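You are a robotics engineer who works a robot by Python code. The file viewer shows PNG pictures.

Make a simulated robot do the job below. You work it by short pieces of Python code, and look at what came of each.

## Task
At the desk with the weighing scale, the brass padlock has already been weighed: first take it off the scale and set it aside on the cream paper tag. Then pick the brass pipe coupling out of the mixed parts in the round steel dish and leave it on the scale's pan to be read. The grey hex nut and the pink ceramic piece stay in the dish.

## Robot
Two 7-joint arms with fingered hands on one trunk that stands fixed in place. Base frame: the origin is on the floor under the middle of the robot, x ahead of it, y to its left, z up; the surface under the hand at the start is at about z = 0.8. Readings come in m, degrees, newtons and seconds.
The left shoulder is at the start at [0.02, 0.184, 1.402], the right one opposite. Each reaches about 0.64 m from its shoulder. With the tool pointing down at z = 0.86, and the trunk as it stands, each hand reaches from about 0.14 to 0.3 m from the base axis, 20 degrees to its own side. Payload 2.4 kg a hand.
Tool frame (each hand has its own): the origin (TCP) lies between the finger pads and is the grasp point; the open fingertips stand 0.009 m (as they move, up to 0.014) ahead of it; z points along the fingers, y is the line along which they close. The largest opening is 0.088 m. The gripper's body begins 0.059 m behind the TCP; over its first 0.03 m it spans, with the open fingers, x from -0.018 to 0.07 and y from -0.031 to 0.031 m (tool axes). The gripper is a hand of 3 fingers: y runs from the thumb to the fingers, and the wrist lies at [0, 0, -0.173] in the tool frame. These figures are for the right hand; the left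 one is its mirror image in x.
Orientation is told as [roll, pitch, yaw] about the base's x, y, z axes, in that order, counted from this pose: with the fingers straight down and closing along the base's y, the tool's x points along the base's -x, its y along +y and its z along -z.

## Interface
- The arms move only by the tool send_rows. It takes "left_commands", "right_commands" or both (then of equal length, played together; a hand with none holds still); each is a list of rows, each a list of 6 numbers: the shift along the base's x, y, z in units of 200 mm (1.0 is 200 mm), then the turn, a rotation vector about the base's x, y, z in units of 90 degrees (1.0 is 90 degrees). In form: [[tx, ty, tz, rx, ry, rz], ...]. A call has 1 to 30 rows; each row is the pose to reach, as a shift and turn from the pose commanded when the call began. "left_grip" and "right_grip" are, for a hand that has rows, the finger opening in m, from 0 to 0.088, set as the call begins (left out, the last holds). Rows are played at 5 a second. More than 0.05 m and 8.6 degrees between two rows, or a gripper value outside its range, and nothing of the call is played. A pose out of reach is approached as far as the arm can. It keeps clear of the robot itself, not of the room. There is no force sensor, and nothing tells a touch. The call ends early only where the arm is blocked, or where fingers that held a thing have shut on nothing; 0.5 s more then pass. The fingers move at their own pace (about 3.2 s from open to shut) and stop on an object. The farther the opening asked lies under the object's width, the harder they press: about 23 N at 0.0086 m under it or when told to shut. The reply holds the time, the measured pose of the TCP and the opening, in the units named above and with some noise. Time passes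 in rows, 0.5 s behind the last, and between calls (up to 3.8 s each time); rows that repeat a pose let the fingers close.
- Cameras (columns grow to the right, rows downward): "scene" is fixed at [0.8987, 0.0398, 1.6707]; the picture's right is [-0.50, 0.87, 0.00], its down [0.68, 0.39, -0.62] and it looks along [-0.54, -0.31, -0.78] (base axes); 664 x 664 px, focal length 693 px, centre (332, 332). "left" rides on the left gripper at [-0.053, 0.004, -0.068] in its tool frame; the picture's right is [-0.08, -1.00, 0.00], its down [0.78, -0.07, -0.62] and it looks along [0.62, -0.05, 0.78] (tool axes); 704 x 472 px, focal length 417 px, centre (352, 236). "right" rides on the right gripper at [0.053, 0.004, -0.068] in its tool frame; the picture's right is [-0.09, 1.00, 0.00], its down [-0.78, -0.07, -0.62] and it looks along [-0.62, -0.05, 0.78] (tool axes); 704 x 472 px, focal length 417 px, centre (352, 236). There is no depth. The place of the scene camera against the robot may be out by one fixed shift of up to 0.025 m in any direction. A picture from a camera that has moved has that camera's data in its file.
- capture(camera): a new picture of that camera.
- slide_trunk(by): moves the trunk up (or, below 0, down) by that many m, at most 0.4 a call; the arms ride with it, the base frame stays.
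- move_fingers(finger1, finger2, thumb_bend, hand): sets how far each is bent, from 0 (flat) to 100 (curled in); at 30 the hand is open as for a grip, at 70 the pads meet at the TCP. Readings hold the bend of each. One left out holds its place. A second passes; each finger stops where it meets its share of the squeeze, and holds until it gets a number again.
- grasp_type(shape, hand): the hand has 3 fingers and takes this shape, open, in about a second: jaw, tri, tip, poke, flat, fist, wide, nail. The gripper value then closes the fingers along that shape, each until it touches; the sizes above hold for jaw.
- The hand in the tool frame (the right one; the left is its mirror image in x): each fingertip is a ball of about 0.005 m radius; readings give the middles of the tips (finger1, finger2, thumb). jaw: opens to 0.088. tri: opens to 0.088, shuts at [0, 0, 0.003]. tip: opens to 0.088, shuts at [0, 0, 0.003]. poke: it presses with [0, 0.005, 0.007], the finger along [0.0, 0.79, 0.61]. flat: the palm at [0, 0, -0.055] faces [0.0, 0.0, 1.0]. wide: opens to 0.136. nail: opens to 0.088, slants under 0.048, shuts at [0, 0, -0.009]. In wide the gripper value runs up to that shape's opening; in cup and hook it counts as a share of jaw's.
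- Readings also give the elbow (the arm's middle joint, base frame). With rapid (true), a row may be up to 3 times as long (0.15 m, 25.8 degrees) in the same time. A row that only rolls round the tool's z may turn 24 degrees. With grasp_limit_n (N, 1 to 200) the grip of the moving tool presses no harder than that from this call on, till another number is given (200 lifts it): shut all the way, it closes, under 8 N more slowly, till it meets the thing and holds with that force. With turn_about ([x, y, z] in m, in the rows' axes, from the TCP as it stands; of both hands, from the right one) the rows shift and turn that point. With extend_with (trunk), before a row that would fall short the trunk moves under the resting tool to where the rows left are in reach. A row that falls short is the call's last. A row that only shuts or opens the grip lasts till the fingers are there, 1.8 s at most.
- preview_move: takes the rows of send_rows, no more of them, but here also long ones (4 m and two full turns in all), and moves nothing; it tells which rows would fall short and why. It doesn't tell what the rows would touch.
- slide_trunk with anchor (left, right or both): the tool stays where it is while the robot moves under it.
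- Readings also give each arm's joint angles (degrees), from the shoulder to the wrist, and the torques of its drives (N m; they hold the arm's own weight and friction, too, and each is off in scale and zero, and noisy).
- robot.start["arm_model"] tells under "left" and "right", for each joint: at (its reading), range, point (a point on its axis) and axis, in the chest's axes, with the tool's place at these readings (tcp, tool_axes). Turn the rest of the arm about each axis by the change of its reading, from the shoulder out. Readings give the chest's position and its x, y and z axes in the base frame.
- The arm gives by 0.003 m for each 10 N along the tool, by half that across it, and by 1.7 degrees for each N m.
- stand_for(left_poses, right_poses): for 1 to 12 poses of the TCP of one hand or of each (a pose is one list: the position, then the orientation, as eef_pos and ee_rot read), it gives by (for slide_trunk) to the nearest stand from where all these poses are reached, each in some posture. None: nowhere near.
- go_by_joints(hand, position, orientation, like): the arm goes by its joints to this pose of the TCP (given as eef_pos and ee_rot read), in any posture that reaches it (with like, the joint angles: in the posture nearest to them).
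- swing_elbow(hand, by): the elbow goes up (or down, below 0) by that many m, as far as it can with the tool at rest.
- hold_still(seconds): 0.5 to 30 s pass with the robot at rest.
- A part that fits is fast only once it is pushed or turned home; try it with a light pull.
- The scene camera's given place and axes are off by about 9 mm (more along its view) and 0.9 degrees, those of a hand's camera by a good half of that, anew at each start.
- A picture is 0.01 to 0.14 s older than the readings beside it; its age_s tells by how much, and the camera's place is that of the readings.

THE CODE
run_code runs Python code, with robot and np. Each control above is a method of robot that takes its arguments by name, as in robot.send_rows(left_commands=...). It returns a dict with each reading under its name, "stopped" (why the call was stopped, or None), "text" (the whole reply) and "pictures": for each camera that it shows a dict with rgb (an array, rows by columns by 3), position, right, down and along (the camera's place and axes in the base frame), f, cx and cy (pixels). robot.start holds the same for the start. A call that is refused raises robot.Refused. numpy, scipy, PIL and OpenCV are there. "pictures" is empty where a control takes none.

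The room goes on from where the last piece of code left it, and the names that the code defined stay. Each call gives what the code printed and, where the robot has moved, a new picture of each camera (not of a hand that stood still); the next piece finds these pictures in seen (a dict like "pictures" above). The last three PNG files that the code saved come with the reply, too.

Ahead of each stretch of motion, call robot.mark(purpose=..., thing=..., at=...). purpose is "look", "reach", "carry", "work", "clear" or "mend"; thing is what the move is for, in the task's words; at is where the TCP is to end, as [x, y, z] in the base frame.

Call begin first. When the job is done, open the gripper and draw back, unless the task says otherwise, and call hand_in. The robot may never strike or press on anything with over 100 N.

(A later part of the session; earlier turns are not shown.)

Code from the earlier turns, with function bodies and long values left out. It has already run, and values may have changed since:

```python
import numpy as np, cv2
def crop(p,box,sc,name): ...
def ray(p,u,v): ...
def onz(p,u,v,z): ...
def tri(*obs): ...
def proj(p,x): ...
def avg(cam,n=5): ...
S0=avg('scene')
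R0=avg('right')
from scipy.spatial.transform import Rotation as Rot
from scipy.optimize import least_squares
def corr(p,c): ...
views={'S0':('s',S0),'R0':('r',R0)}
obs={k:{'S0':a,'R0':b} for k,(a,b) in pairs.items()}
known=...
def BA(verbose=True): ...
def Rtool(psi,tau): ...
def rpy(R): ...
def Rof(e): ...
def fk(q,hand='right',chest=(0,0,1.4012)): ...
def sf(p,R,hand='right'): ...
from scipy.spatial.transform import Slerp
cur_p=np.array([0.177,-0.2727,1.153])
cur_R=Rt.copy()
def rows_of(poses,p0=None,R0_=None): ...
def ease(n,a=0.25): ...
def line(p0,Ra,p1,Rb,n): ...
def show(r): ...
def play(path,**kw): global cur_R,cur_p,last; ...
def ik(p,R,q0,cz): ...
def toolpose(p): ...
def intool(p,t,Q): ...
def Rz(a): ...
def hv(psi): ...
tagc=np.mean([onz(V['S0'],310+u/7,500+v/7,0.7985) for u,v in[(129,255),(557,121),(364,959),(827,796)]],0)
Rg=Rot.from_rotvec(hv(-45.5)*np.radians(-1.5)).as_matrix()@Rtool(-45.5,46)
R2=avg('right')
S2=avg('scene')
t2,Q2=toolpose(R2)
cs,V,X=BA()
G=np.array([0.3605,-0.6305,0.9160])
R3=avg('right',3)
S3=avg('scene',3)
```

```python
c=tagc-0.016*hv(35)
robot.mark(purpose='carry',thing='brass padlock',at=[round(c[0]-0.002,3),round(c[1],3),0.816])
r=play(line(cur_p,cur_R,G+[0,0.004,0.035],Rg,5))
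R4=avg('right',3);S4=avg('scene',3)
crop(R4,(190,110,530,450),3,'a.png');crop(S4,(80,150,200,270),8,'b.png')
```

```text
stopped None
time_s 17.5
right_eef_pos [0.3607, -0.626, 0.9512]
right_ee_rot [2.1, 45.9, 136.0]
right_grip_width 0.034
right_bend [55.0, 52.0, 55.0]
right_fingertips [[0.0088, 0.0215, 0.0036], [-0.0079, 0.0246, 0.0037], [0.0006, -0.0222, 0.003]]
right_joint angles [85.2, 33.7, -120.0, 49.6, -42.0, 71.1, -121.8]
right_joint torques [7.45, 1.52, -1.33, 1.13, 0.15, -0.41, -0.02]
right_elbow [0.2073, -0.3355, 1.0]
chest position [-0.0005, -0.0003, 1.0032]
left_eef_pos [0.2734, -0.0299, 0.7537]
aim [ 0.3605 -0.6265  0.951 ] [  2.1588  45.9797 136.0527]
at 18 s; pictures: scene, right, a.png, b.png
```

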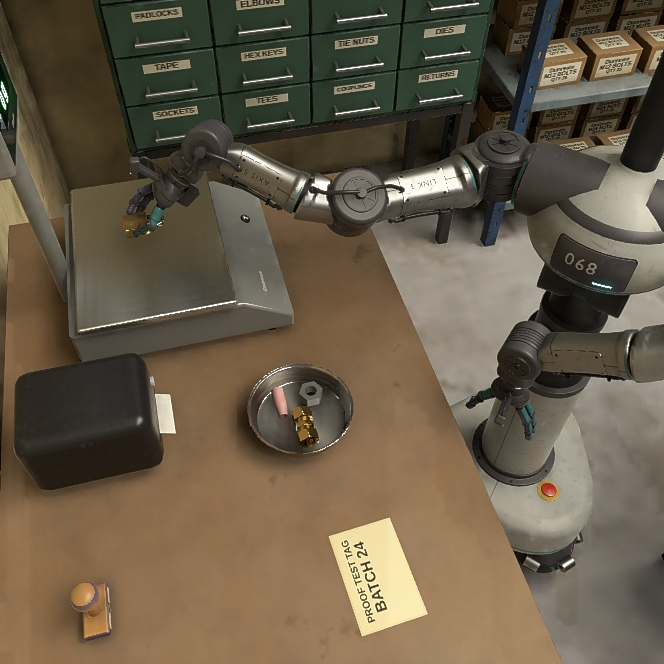

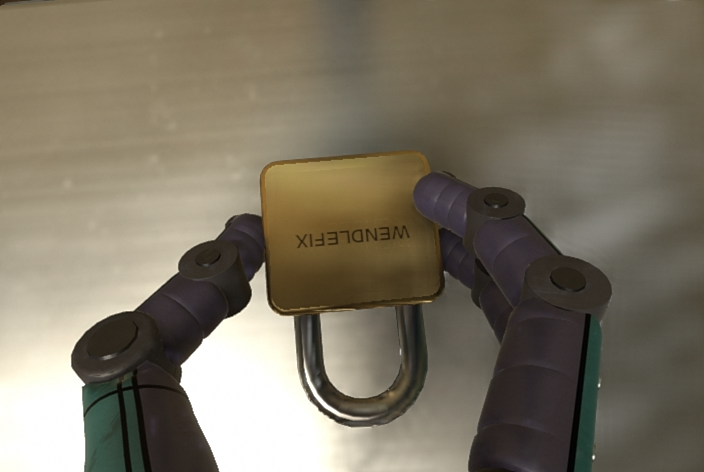

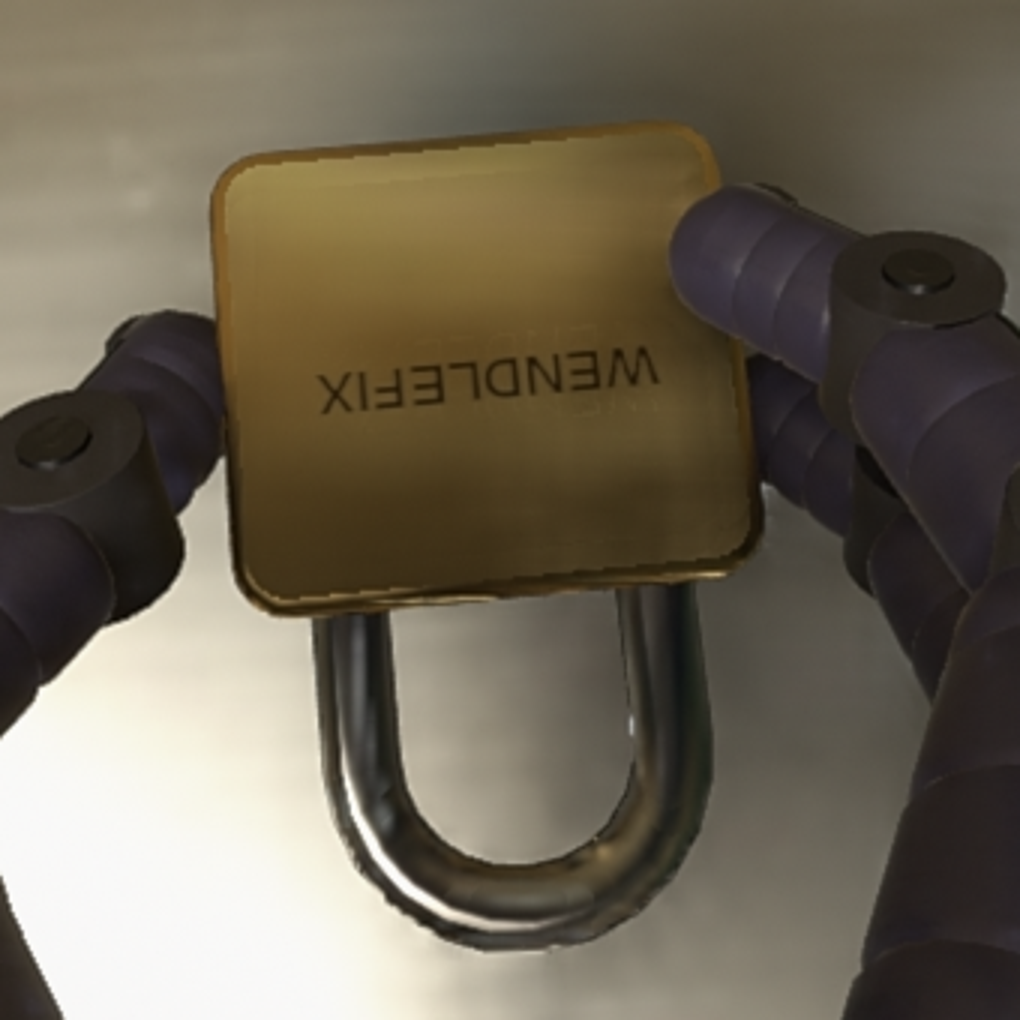

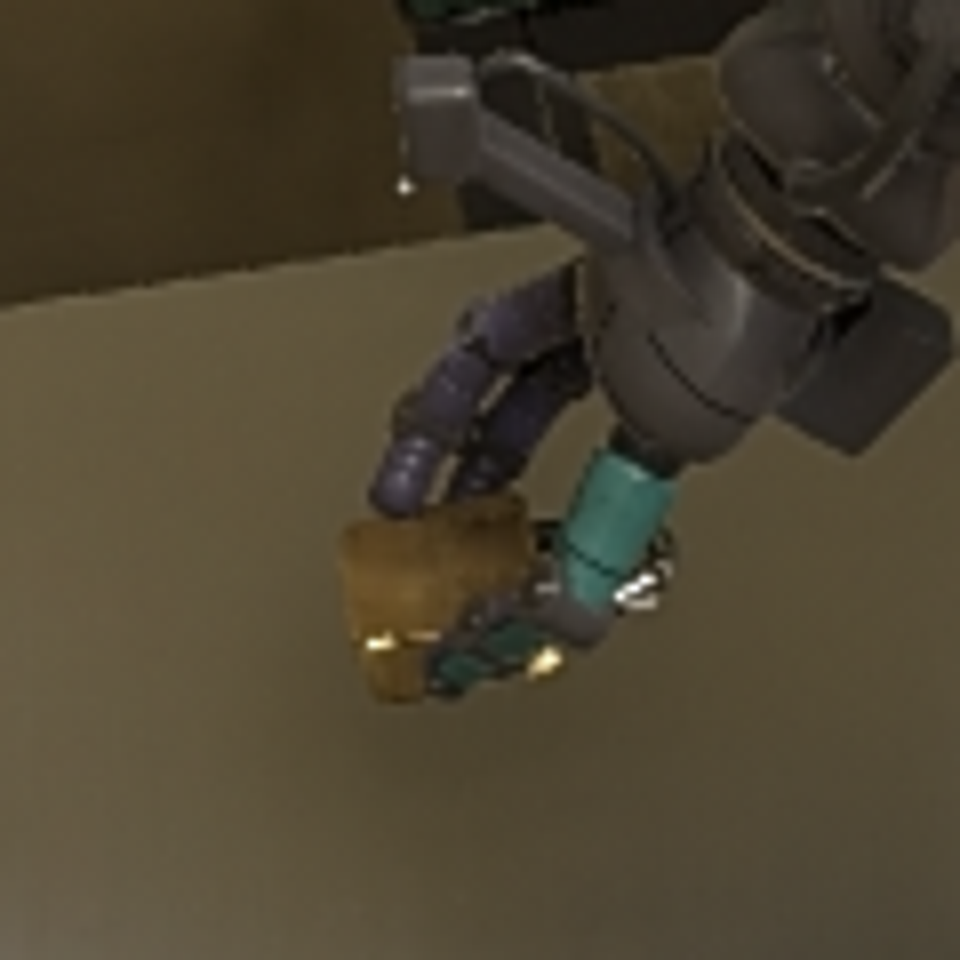

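```python
from scipy.interpolate import PchipInterpolator
def curve(pts,Rs,n):
    pts=np.array(pts,float);d=np.r_[0,np.cumsum(np.linalg.norm(np.diff(pts,axis=0),axis=1))];d/=d[-1]
    f=PchipInterpolator(d,pts)
    sl=Slerp(d if len(Rs)==len(pts) else [0,1],Rot.from_matrix(Rs))
    return [(f(min(u,1)),sl(min(u,1)).as_matrix()) for u in ease(n)]
Rp=Rz(62.5)@Rg
c=tagc-0.017*hv(40);Pp=np.array([c[0],c[1],0.814])-0.003*Rp[:,2]
print(Pp,np.linalg.norm(Pp-0.173*Rp[:,2]-[0.02,-0.184,1.003]))
path=curve([cur_p,[0.455,-0.44,0.957],[0.535,-0.24,0.92],Pp+[-0.012,-0.035,0.055],Pp+[0,0,0.016]],[cur_R,Rp],24)
pv=robot.preview_move(right_commands=rows_of(path+[(Pp,Rp)]))['text'];print(pv)
if pv.startswith('every'):
    robot.mark(purpose='carry',thing='brass padlock',at=Pp.round(4).tolist())
    r=play(path)
    R5=avg('right',3);S5=avg('scene',3)
    crop(S5,(300,250,620,660),3,'b.png')
```

```text
[ 0.5856 -0.0892  0.8161] 0.4547725330777052
every row is in reach
right fingertips at the last pose, as now bent (base frame): [[0.6, -0.107, 0.82], [0.591, -0.114, 0.808], [0.582, -0.068, 0.813]]
stopped None
time_s 24.9
right_eef_pos [0.5861, -0.0877, 0.8331]
right_ee_rot [2.0, 45.8, -161.5]
right_grip_width 0.0341
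right_bend [55.0, 52.0, 55.0]
right_fingertips [[0.0077, 0.0224, 0.0052], [-0.0079, 0.0246, 0.0037], [0.0, -0.0223, 0.002]]
right_joint angles [100.3, -15.0, -21.7, 37.0, -124.7, 24.4, -130.1]
right_joint torques [11.84, 0.64, -0.37, -2.07, 0.07, -0.29, 0.07]
right_elbow [0.2525, -0.1293, 1.0195]
chest position [0.0015, 0.0003, 1.0025]
left_eef_pos [0.2735, -0.0297, 0.7537]
aim [ 0.5856 -0.0892  0.8321] [   2.1588   45.9797 -161.4473]
at 25 s; pictures: scene, right, b.png
```

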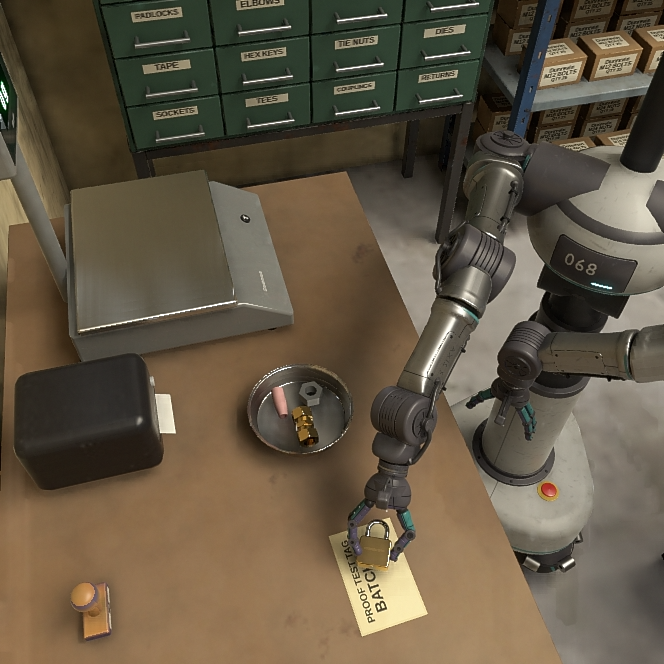

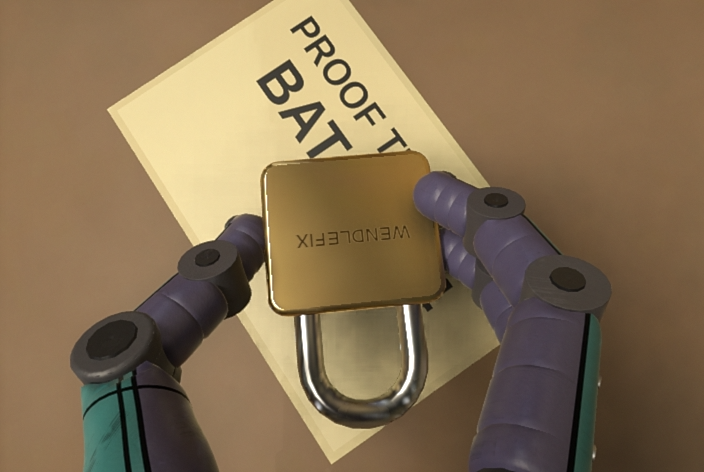

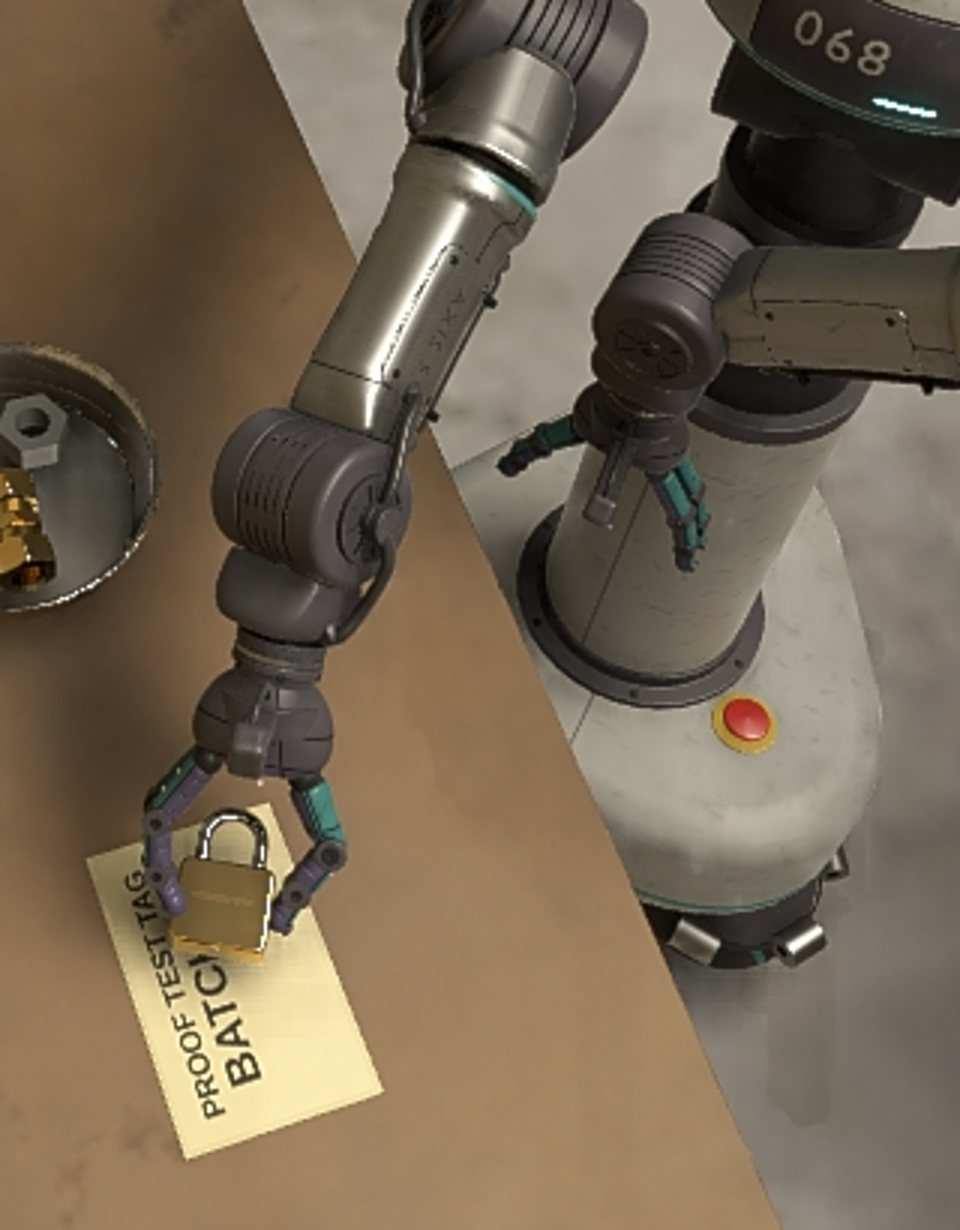

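```python
views['R5']=('r',R5)
obs['tagTR']['R5']=(331,464)
obs['tagBR']={'S0':(310+827/7,500+796/7),'R5':(107,108.5)}
cs,V,X=BA()
print(toolpose(R5)[0],toolpose(R3)[0],toolpose(R4)[0])
```

```text
{'s': array([-0.0165, -0.0093,  0.0041, -0.0021,  0.0048, -0.0066]), 'r': array([ 0.003 , -0.0016, -0.008 , -0.0014, -0.0052,  0.0011])} 12.907865858568403
T [ 0.1946 -0.5518  0.8624] [0.0009 0.0015 0.0021] {'S0': [-0.2, -0.2], 'R0': [0.2, -0.1]}
pancorner [ 0.3851 -0.4326  0.9024] [0.001  0.001  0.0015] {'S0': [-0.2, -0.2], 'R0': [0.4, -0.2]}
scalecorner [ 0.3166 -0.3804  0.8345] [0.001  0.0011 0.0018] {'S0': [-0.3, -0.2], 'R0': [0.5, -0.2]}
tagTL [ 0.5894 -0.1553  0.7992] [0.0011 0.001  0.0014] {'S0': [0.1, -0.1], 'R0': [-0.1, 0.3]}
tagTR [ 0.5255 -0.0987  0.7992] [0.0006 0.0004 0.0014] {'S0': [-0.2, -0.3], 'R0': [-0.2, 0.2], 'R5': [-0.1, -0.1]}
tagBL [ 0.6768 -0.0583  0.7992] [0.0012 0.001  0.0014] {'S0': [-0.1, -0.1], 'R0': [0.4, 0.1]}
nut [ 0.4221 -0.2824  0.829 ] [0.001  0.0009 0.0017] {'S0': [0.0, 0.0], 'R0': [-0.0, 0.0]}
pinkend [ 0.4756 -0.2947  0.8238] [0.0011 0.0012 0.0018] {'S0': [0.3, 0.1], 'R0': [-0.7, 0.2]}
locktop [ 0.3624 -0.6323  0.9184] [0.0005 0.0005 0.0016] {'S0': [0.1, 0.4], 'R1': [-0.4, -1.0], 'R2': [0.3, 0.4]}
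lockc [ 0.3867 -0.6308  0.9187] [0.0007 0.0008 0.0014] {'S0': [0.4, 0.4], 'R1': [0.2, -0.0], 'R0': [-0.1, 0.6]}
lockc2 [ 0.3643 -0.6078  0.9188] [0.0006 0.0007 0.0013] {'S0': [0.3, -0.1], 'R1': [-0.4, -0.4], 'R0': [-0.2, -0.9]}
panA [ 0.5459 -0.5915  0.9031] [0.001  0.0008 0.001 ] {'S0': [-0.4, -0.2], 'R1': [-0.1, 0.4]}
panB [ 0.1633 -0.655   0.9025] [0.0025 0.0018 0.0039] {'S0': [0.0, -0.0], 'R1': [-0.0, -0.0]}
txX [ 0.3695 -0.6228  0.9181] [0.0007 0.0004 0.0023] {'R1': [-0.1, -0.0], 'R2': [0.1, 0.0]}
txW [ 0.3534 -0.6389  0.9181] [0.0005 0.0006 0.0024] {'R1': [-0.7, 0.1], 'R2': [0.3, -0.0]}
tagBR [ 0.6131 -0.0011  0.7994] [0.0006 0.0009 0.0013] {'S0': [-0.1, 0.4], 'R5': [0.0, 0.2]}
[ 0.5857 -0.0897  0.8323] [ 0.3596 -0.6317  0.9186] [ 0.3599 -0.6267  0.951 ]
at 25 s; pictures: none, as the robot has not moved
```

```python
Pp=np.array([0.5865,-0.0892,0.8158])
r=play(line(cur_p,cur_R,Pp,Rp,4))
```

```text
stopped None
time_s 26.3
right_eef_pos [0.5879, -0.0882, 0.8164]
right_ee_rot [2.0, 46.0, -161.5]
right_grip_width 0.0341
right_bend [55.0, 52.0, 55.0]
right_fingertips [[0.0077, 0.0224, 0.0052], [-0.0079, 0.0246, 0.0037], [0.0, -0.0223, 0.002]]
right_joint angles [96.5, -14.4, -22.9, 33.2, -125.0, 23.9, -129.0]
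right_joint torques [11.19, 0.16, -0.01, -1.49, 0.08, -0.18, 0.03]
right_elbow [0.2557, -0.134, 1.0042]
chest position [0.0015, 0.0003, 1.0025]
left_eef_pos [0.2734, -0.0297, 0.7537]
aim [ 0.5865 -0.0892  0.8158] [   2.1588   45.9797 -161.4473]
at 26 s; pictures: scene, right
```

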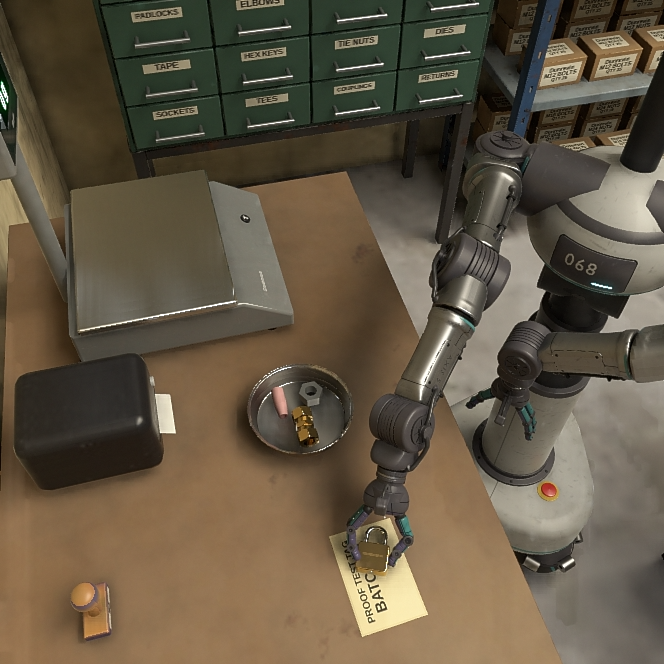

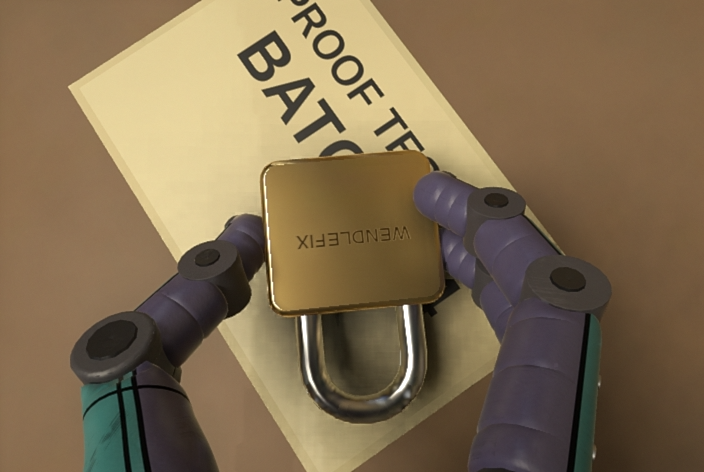

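```python
robot.mark(purpose='clear',thing='brass padlock',at=[0.575,-0.095,0.865])
r=play([(cur_p,cur_R)],right_grip=0.056)
Sc,Rc=V['S0'],V['R0']
def sp(u,v):return (240+u/8,350+v/8)
def rp(u,v):return (300+u/7,195+v/7)
rimS=[sp(*a) for a in[(58,480),(120,300),(270,165),(480,112),(700,165),(860,310),(910,460),(850,660),(700,790),(500,835),(300,800),(130,660)]]
rimR=[rp(*a) for a in[(55,410),(130,235),(300,120),(500,90),(700,125),(860,250),(905,390),(830,580),(650,700),(450,738),(250,700),(110,570)]]
def f(z):
    return [np.linalg.norm(onz(p,*uv,z[2])[:2]-z[:2])-z[3] for p,L in((Sc,rimS),(Rc,rimR)) for uv in L]
o=least_squares(f,[0.46,-0.27,0.84,0.07]);dish=o.x;print('dish',dish,np.abs(o.fun).max())
crop(S0,(280,395,335,455),16,'a.png');crop(R0,(352,232,415,288),15,'b.png')
```

```text
stopped None
time_s 27.9
right_eef_pos [0.5882, -0.0883, 0.8159]
right_ee_rot [2.0, 45.8, -161.6]
right_grip_width 0.0574
right_bend [44.0, 44.0, 44.0]
right_fingertips [[0.0083, 0.0333, 0.0043], [-0.008, 0.0337, 0.0041], [-0.0005, -0.0341, 0.003]]
right_joint angles [96.1, -14.3, -23.2, 32.6, -125.2, 24.2, -128.6]
right_joint torques [10.74, 0.81, -0.13, -1.59, 0.07, -0.2, 0.03]
right_elbow [0.2571, -0.1331, 1.0031]
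chest position [0.0014, 0.0003, 1.0025]
left_eef_pos [0.2734, -0.0297, 0.7537]
aim [ 0.5865 -0.0892  0.8158] [   2.1588   45.9797 -161.4473]
dish [ 0.4599 -0.2768  0.8395  0.0751] 0.0034102375964921716
at 28 s; pictures: scene, right, a.png, b.png
```

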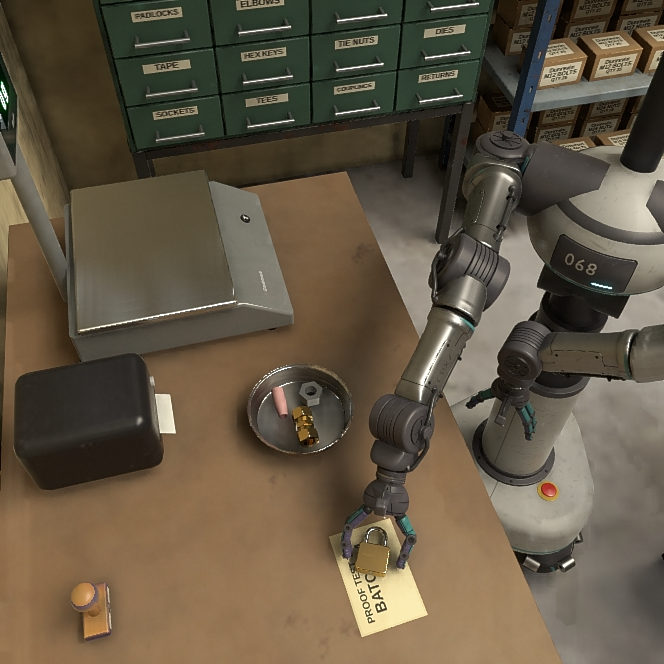

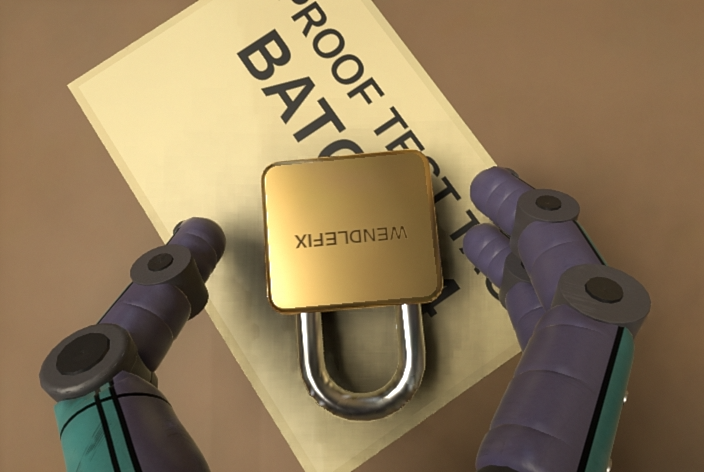

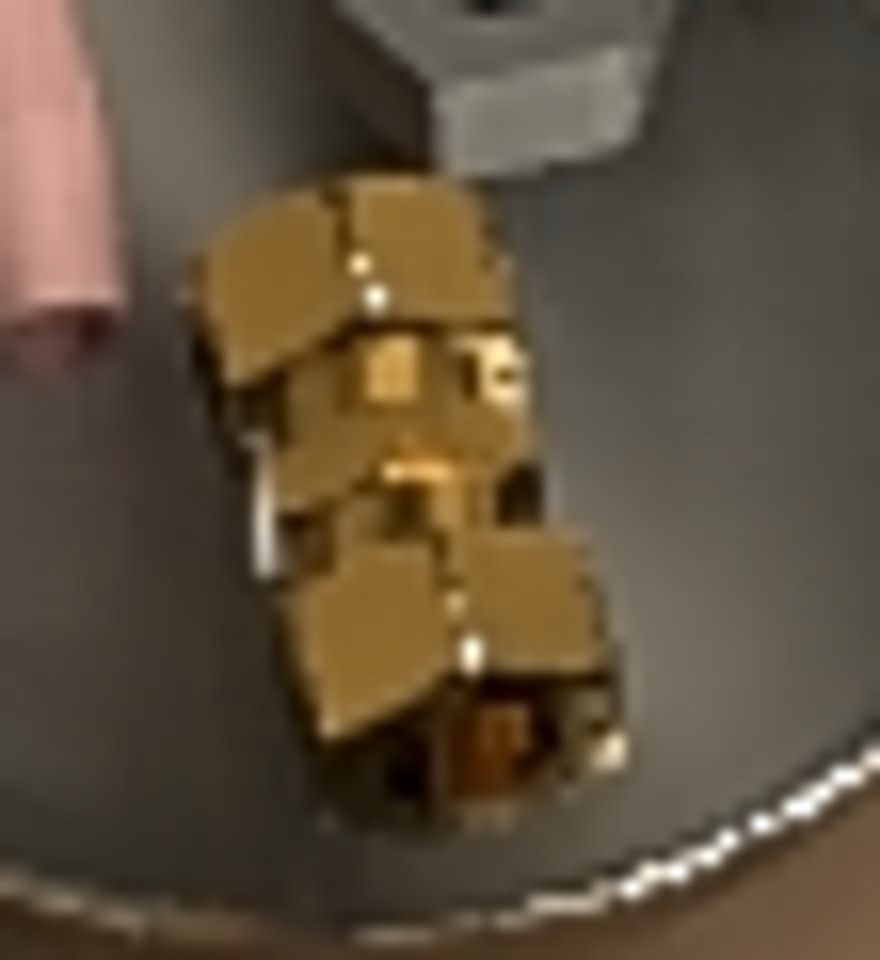

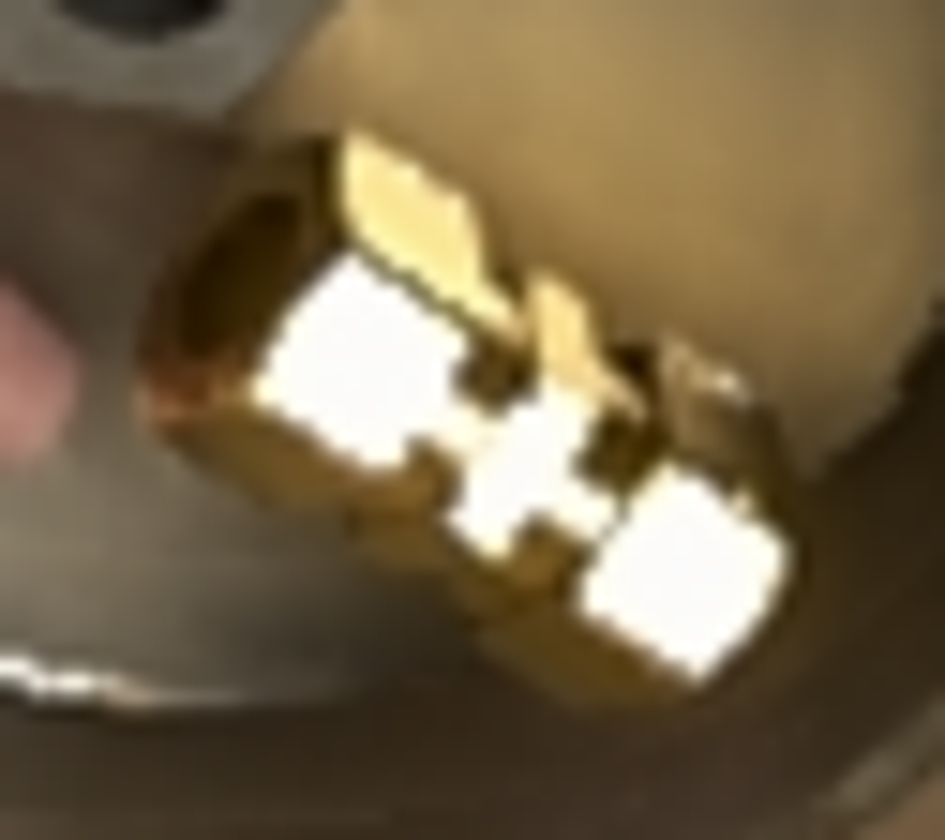

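```python
def sq(u,v):return (280+u/16,395+v/16)
def rq(u,v):return (352+u/15,232+v/15)
A=tri((Sc,*sq(340,190)),(Rc,*rq(250,395)));B=tri((Sc,*sq(476,675)),(Rc,*rq(700,685)));print(A,B)
print(tri((Sc,*sq(607,668)),(Rc,*rq(795,550))),tri((Sc,*sq(470,190)),(Rc,*rq(352,250))))
A,B=A[0],B[0];cc=(A+B)/2;psi=np.degrees(np.arctan2(*(B-A)[[1,0]]));print(cc,psi,np.linalg.norm(B-A))
ax=hv(psi);lat=hv(psi+90)
for nme,p in(('nut',X['nut']),('pinkend',X['pinkend']),('dish',dish[:3])): print(nme,(p-cc)@ax,(p-cc)@lat,p[2])
panc=(X['panA']+X['panB'])/2;print('pan',panc)
for tau in(18,22,26):
    Rk=Rtool(psi,tau);H=np.array([cc[0],cc[1],0.89])-0.012*ax
    path=curve([cur_p,cur_p+[-0.006,-0.002,0.04],[0.54,-0.16,0.895],H],[cur_R,cur_R,Rtool(30,34),Rk],16)
    Rq=Rz(-50-psi)@Rk
    for d in(0.03,0.04,0.05):
        Pq=panc-d*hv(-50)+[0,0,0.018]
        more=[(np.array([cc[0],cc[1],0.82]),Rk),(np.array([cc[0]-0.01,cc[1],0.89]),Rk),(np.array([0.43,-0.38,0.96]),Rz(-40)@Rk),(Pq+[0,0,0.03],Rq),(Pq,Rq)]
        print(tau,d,round(np.linalg.norm(Pq+[0,0,0.03]-0.173*Rq[:,2]-[0.02,-0.184,1.003]),4),robot.preview_move(right_commands=rows_of(path+more))['text'].split('\n')[0])
```

```text
(array([ 0.4595, -0.2763,  0.8405]), [0.0005072751516210091, 0.0005072751516208647]) (array([ 0.4955, -0.2403,  0.8409]), [0.00034741049434935457, 0.0003474104943492561])
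(array([ 0.4863, -0.2321,  0.835 ]), [0.00026972184249814455, 0.0002697218424981471]) (array([ 0.4503, -0.2678,  0.8342]), [0.00021031794007547912, 0.00021031794007546293])
[ 0.4775 -0.2583  0.8407] 45.00124112022452 0.05089685373775298
nut -0.05623136050396445 0.02216619061026576 0.8290084349502892
pinkend -0.027095095302968907 -0.024346165843426238 0.8237867823216364
dish -0.025534345064079575 -0.0005891094590133993 0.8395465360812989
pan [ 0.3546 -0.6233  0.9028]
18 0.03 0.4821 right hand would fall short: row 20, 21 (row 20: the arm is stretched; short by 0.042 m and 10.0 degrees; no clear posture reaches the last pose from here; it does with the tool turned by [-3.0, -29.0, 7.0] degrees about the base axes; with extend_with the robot looks for a place from which the rows are in reach)
18 0.04 0.4724 right hand would fall short: row 20, 21 (row 20: the arm is stretched; short by 0.021 m and 5.0 degrees; the last pose is in reach with the trunk moved by 0.05 m; with extend_with the robot looks for a place from which the rows are in reach)
18 0.05 0.4627 every row is in reach
22 0.03 0.4701 right hand would fall short: row 20 (row 20: the arm is stretched; short by 0.012 m and 3.0 degrees; another posture of the arm reaches the last pose; with extend_with the robot looks for a place from which the rows are in reach)
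22 0.04 0.4604 every row is in reach
22 0.05 0.4507 every row is in reach
26 0.03 0.4583 every row is in reach
26 0.04 0.4486 every row is in reach
26 0.05 0.4388 every row is in reach
at 28 s; pictures: scene
```

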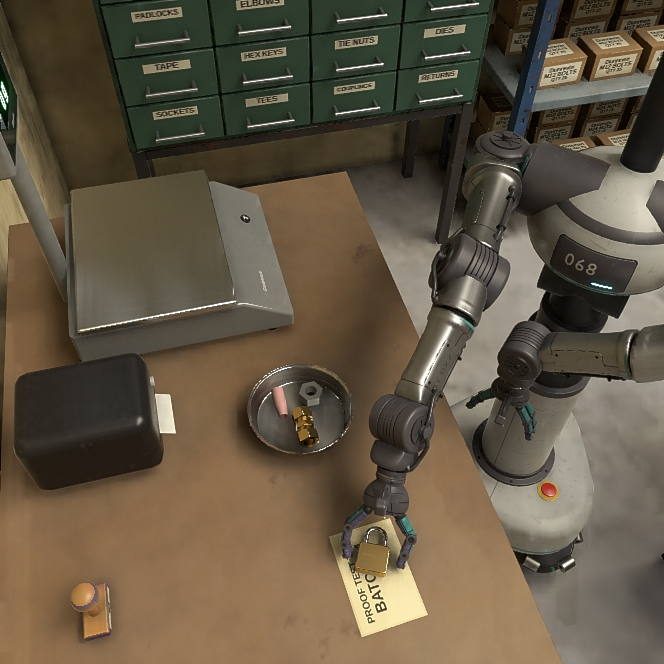

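```python
Rk=Rtool(45,28);H=np.array([cc[0],cc[1],0.878])-0.008*ax
path=curve([cur_p,cur_p+[-0.004,-0.001,0.035],[0.555,-0.135,0.882],[0.505,-0.21,0.89],H],[cur_R,cur_R,Rtool(26,40),Rtool(38,32.5),Rk],16)
pv=robot.preview_move(right_commands=rows_of(path))['text'];print(pv)
if pv.startswith('every'):
    robot.mark(purpose='reach',thing='brass pipe coupling',at=[0.4765,-0.259,0.829])
    r=play(path)
    R6=avg('right',4);S6=avg('scene',3)
    crop(R6,(200,90,500,420),3,'a.png');crop(S6,(230,300,450,650),3,'b.png')
```

```text
every row is in reach
right fingertips at the last pose, as now bent (base frame): [[0.503, -0.282, 0.878], [0.493, -0.292, 0.871], [0.449, -0.239, 0.875]]
stopped None
time_s 31.6
right_eef_pos [0.4723, -0.2646, 0.8785]
right_ee_rot [-0.3, 27.8, -135.1]
right_grip_width 0.0573
right_bend [44.0, 44.0, 44.0]
right_fingertips [[0.0083, 0.0333, 0.0043], [-0.0082, 0.0331, 0.0037], [-0.0005, -0.0341, 0.003]]
right_joint angles [125.4, 14.3, -13.5, 63.0, -144.6, 53.9, -173.5]
right_joint torques [8.58, -1.41, 0.47, -1.75, 0.13, 0.02, 0.08]
right_elbow [0.222, -0.2466, 1.1122]
chest position [0.0015, 0.0003, 1.0029]
left_eef_pos [0.2734, -0.0297, 0.7537]
aim [ 0.4719 -0.2639  0.878 ] [  -0.   28. -135.]
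at 32 s; pictures: scene, right, a.png, b.png
```

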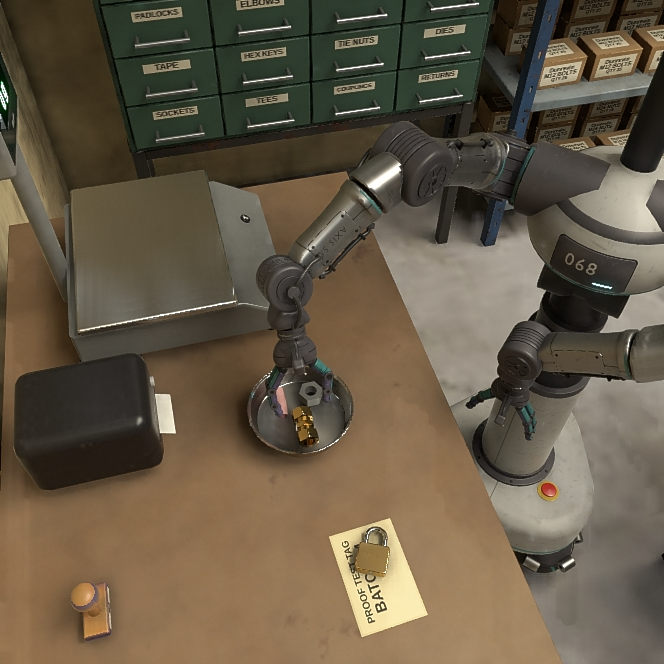

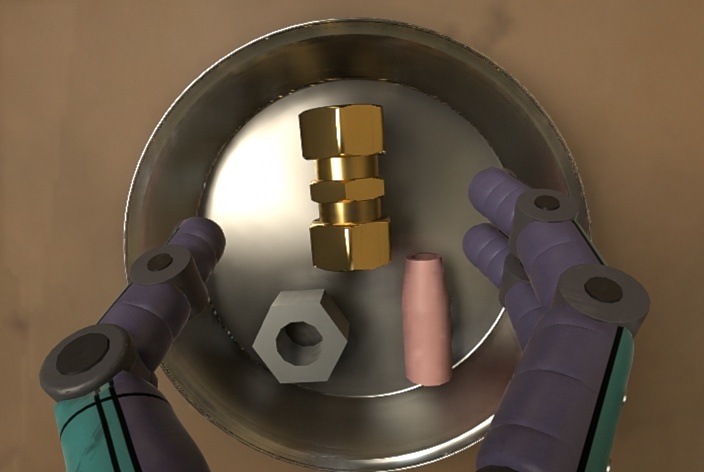

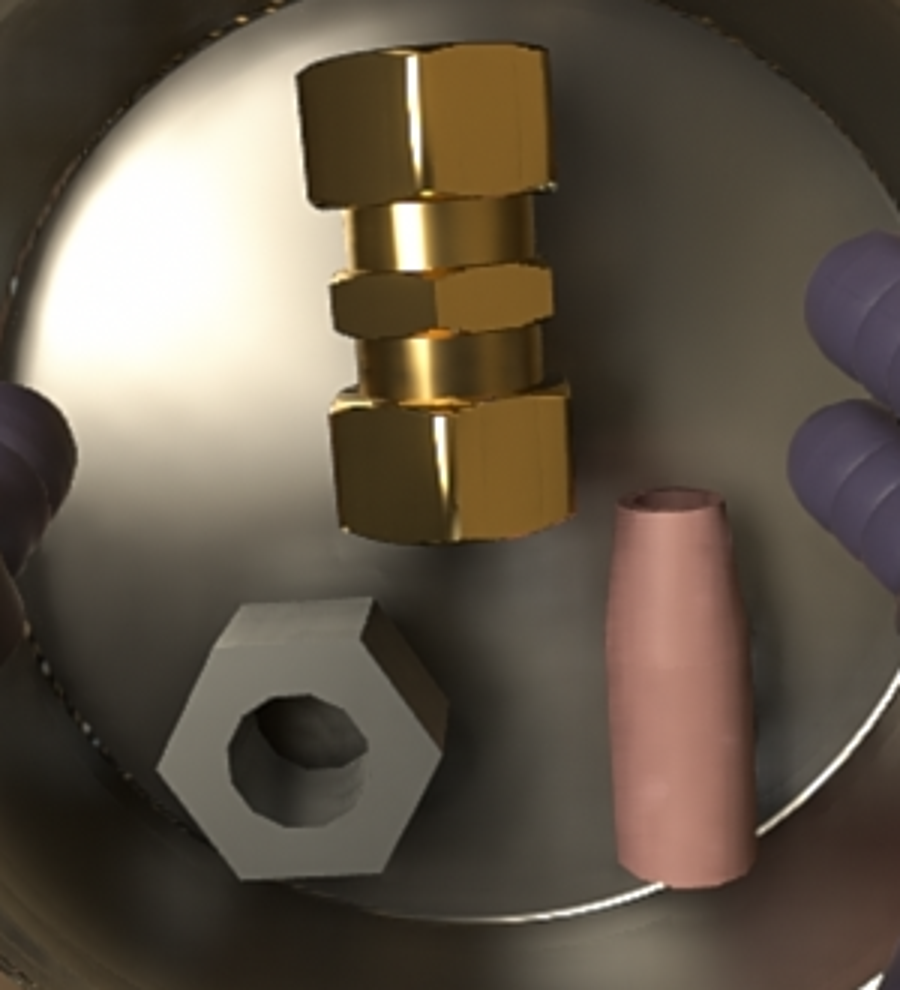

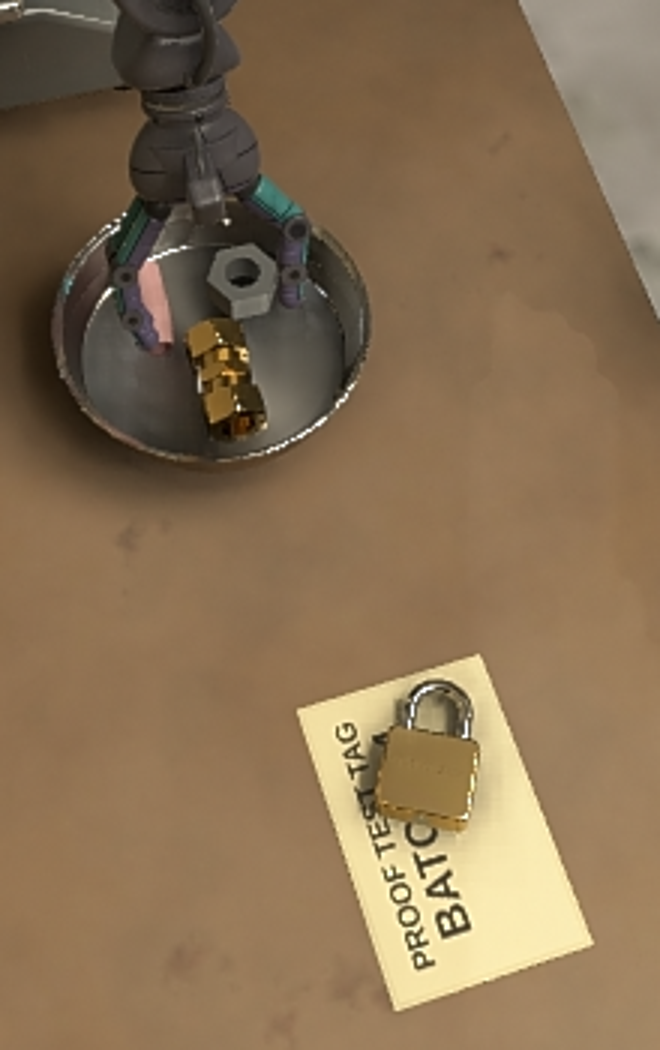

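```python
views['R6']=('r',R6)
def r6(u,v):return (200+u/3,90+v/3)
obs['nut']['R6']=r6(298,761)
obs['cA']={'S0':sq(340,190),'R0':rq(250,395),'R6':r6(453,541)}
obs['cB']={'S0':sq(476,675),'R0':rq(700,685),'R6':r6(410,52)}
obs['nutbot']={'S0':sq(448,180),'R6':r6(373,597)}
obs['nuttop']={'S0':sq(436,88),'R6':r6(361,640)}
obs['nutbot2']={'S0':sq(634,148),'R6':r6(241,604)}
cs,V,X=BA()
cc=(X['cA']+X['cB'])/2;psi=np.degrees(np.arctan2(*(X['cB']-X['cA'])[[1,0]]));print(cc,psi)
for nme,uv in {'l1':(303,140),'r1':(553,120),'lm':(332,305),'rm':(554,292),'l2':(334,465),'r2':(573,455)}.items():
    p=onz(V['R6'],*r6(*uv),cc[2]-0.007);print(nme,(p-cc)@ax,(p-cc)@lat)
```

```text
{'s': array([-0.016 , -0.0077,  0.0046, -0.0001,  0.0046, -0.0076]), 'r': array([ 0.0031, -0.0014, -0.0082, -0.0003, -0.005 ,  0.0001])} 15.94448106823773
T [ 0.1945 -0.5516  0.8629] [0.0009 0.0015 0.002 ] {'S0': [-0.1, -0.1], 'R0': [0.1, -0.1]}
pancorner [ 0.3849 -0.4323  0.9025] [0.001  0.001  0.0014] {'S0': [-0.2, -0.2], 'R0': [0.3, -0.1]}
scalecorner [ 0.3162 -0.3802  0.8348] [0.001  0.0011 0.0018] {'S0': [-0.3, -0.2], 'R0': [0.4, -0.2]}
tagTL [ 0.5886 -0.155   0.7991] [0.0011 0.0009 0.0015] {'S0': [0.1, -0.0], 'R0': [-0.2, 0.3]}
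tagTR [ 0.5253 -0.0989  0.7991] [0.0006 0.0004 0.0015] {'S0': [-0.6, -0.0], 'R0': [-0.6, 0.5], 'R5': [-0.3, 0.1]}
tagBL [ 0.676  -0.058   0.7991] [0.0012 0.001  0.0015] {'S0': [-0.1, -0.1], 'R0': [0.4, 0.1]}
nut [ 0.4217 -0.2816  0.829 ] [0.0007 0.0005 0.0015] {'S0': [0.3, 0.3], 'R0': [0.4, 0.0], 'R6': [0.2, 0.2]}
pinkend [ 0.4751 -0.2944  0.8238] [0.0011 0.0012 0.0018] {'S0': [0.4, 0.1], 'R0': [-0.8, 0.3]}
locktop [ 0.3622 -0.6323  0.9185] [0.0004 0.0005 0.0015] {'S0': [-0.0, 0.3], 'R1': [-0.4, -0.7], 'R2': [0.3, 0.3]}
lockc [ 0.3867 -0.6309  0.9186] [0.0007 0.0008 0.0014] {'S0': [0.2, 0.4], 'R1': [0.1, 0.1], 'R0': [-0.3, 0.5]}
lockc2 [ 0.3643 -0.6079  0.9188] [0.0006 0.0007 0.0013] {'S0': [0.2, 0.0], 'R1': [-0.5, -0.3], 'R0': [-0.4, -1.0]}
panA [ 0.5459 -0.5914  0.9031] [0.0011 0.0008 0.0011] {'S0': [-0.7, -0.2], 'R1': [-0.1, 0.5]}
panB [ 0.1634 -0.6552  0.9029] [0.0025 0.0018 0.0039] {'S0': [-0.1, 0.1], 'R1': [0.0, 0.1]}
txX [ 0.3692 -0.6229  0.9187] [0.0006 0.0004 0.0022] {'R1': [-0.0, -0.0], 'R2': [0.0, 0.0]}
txW [ 0.3532 -0.6389  0.9188] [0.0005 0.0006 0.0024] {'R1': [-0.7, 0.1], 'R2': [0.3, -0.0]}
tagBR [ 0.613  -0.001   0.7993] [0.0006 0.0011 0.0014] {'S0': [-0.4, 0.8], 'R5': [-0.1, 0.4]}
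cA [ 0.4584 -0.2759  0.8408] [0.0006 0.0005 0.0018] {'S0': [-0.0, -0.5], 'R0': [0.4, -0.4], 'R6': [0.1, -0.2]}
cB [ 0.494  -0.2397  0.8409] [0.0004 0.0005 0.0019] {'S0': [0.3, -0.5], 'R0': [0.5, -0.7], 'R6': [0.3, -0.1]}
nutbot [ 0.4393 -0.2767  0.8147] [0.0016 0.0008 0.0044] {'S0': [0.1, -0.0], 'R6': [0.1, -0.0]}
nuttop [ 0.4391 -0.2773  0.8296] [0.0019 0.0009 0.0049] {'S0': [0.4, -0.1], 'R6': [0.2, -0.0]}
nutbot2 [ 0.4263 -0.2644  0.8128] [0.0019 0.0006 0.0044] {'S0': [0.3, -0.2], 'R6': [0.2, -0.1]}
[ 0.4762 -0.2578  0.8408] 45.507445709657325
l1 0.018058205960016775 0.013079293193983455
r1 0.01806036709386569 -0.013748216078045775
lm 0.00022932137748924643 0.011600925239734036
rm -8.14479134014784e-05 -0.012761243100880813
l2 -0.017687708511669814 0.013049807930783022
r2 -0.01827368804304174 -0.013779094291868303
at 32 s; pictures: none, as the robot has not moved
```

```python
K=np.array([0.4768,-0.2578,0.8275])-0.003*Rk[:,2];print(K)
path=curve([cur_p,K+[0,0,0.02],K],[cur_R,Rk],7)
pv=robot.preview_move(right_commands=rows_of(path))['text'];print(pv)
if pv.startswith('every'):
    robot.mark(purpose='reach',thing='brass pipe coupling',at=K.round(4).tolist())
    r=play(path,right_grip=0.046)
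    if r['stopped'] is None and np.linalg.norm(np.array(r['right_eef_pos'])-K)<0.003:
        r=play([(K,Rk)],right_grip=0.015,grasp_limit_n=12)
    R7=avg('right',3);S7=avg('scene',3)
    crop(R7,(200,90,500,420),3,'a.png');crop(S7,(240,340,360,470),7,'b.png')
```

```text
[ 0.4758 -0.2588  0.8301]
every row is in reach
right fingertips at the last pose, as now bent (base frame): [[0.507, -0.276, 0.83], [0.496, -0.286, 0.823], [0.453, -0.234, 0.827]]
stopped None
time_s 33.2
right_eef_pos [0.4777, -0.2604, 0.8305]
right_ee_rot [-0.3, 27.8, -135.1]
right_grip_width 0.0458
right_bend [49.0, 49.0, 49.0]
right_fingertips [[0.0082, 0.0292, 0.0043], [-0.0073, 0.028, 0.0035], [-0.0004, -0.028, 0.003]]
right_joint angles [118.4, 17.5, -6.4, 61.7, -148.8, 47.0, -173.6]
right_joint torques [9.19, -0.74, 0.9, -1.8, 0.1, -0.02, 0.0]
right_elbow [0.2322, -0.259, 1.0885]
chest position [0.0014, 0.0001, 1.0029]
left_eef_pos [0.2734, -0.0298, 0.7537]
aim [ 0.4758 -0.2588  0.8301] [  -0.   28. -135.]
stopped None
time_s 34.9
right_eef_pos [0.4778, -0.2603, 0.8309]
right_ee_rot [-0.3, 27.9, -135.1]
right_grip_width 0.0208
right_bend [61.0, 62.0, 61.0]
right_fingertips [[0.0079, 0.0158, 0.0031], [-0.0076, 0.0156, 0.003], [0.0002, -0.0135, 0.0018]]
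right_joint angles [118.5, 17.5, -6.4, 61.8, -148.7, 46.9, -173.6]
right_joint torques [9.34, -0.6, 0.87, -1.47, 0.06, -0.01, 0.04]
right_elbow [0.2338, -0.2591, 1.0876]
chest position [0.0014, 0.0002, 1.0029]
left_eef_pos [0.2734, -0.0298, 0.7537]
aim [ 0.4758 -0.2588  0.8301] [  -0.   28. -135.]
at 35 s; pictures: scene, right, a.png, b.png
```

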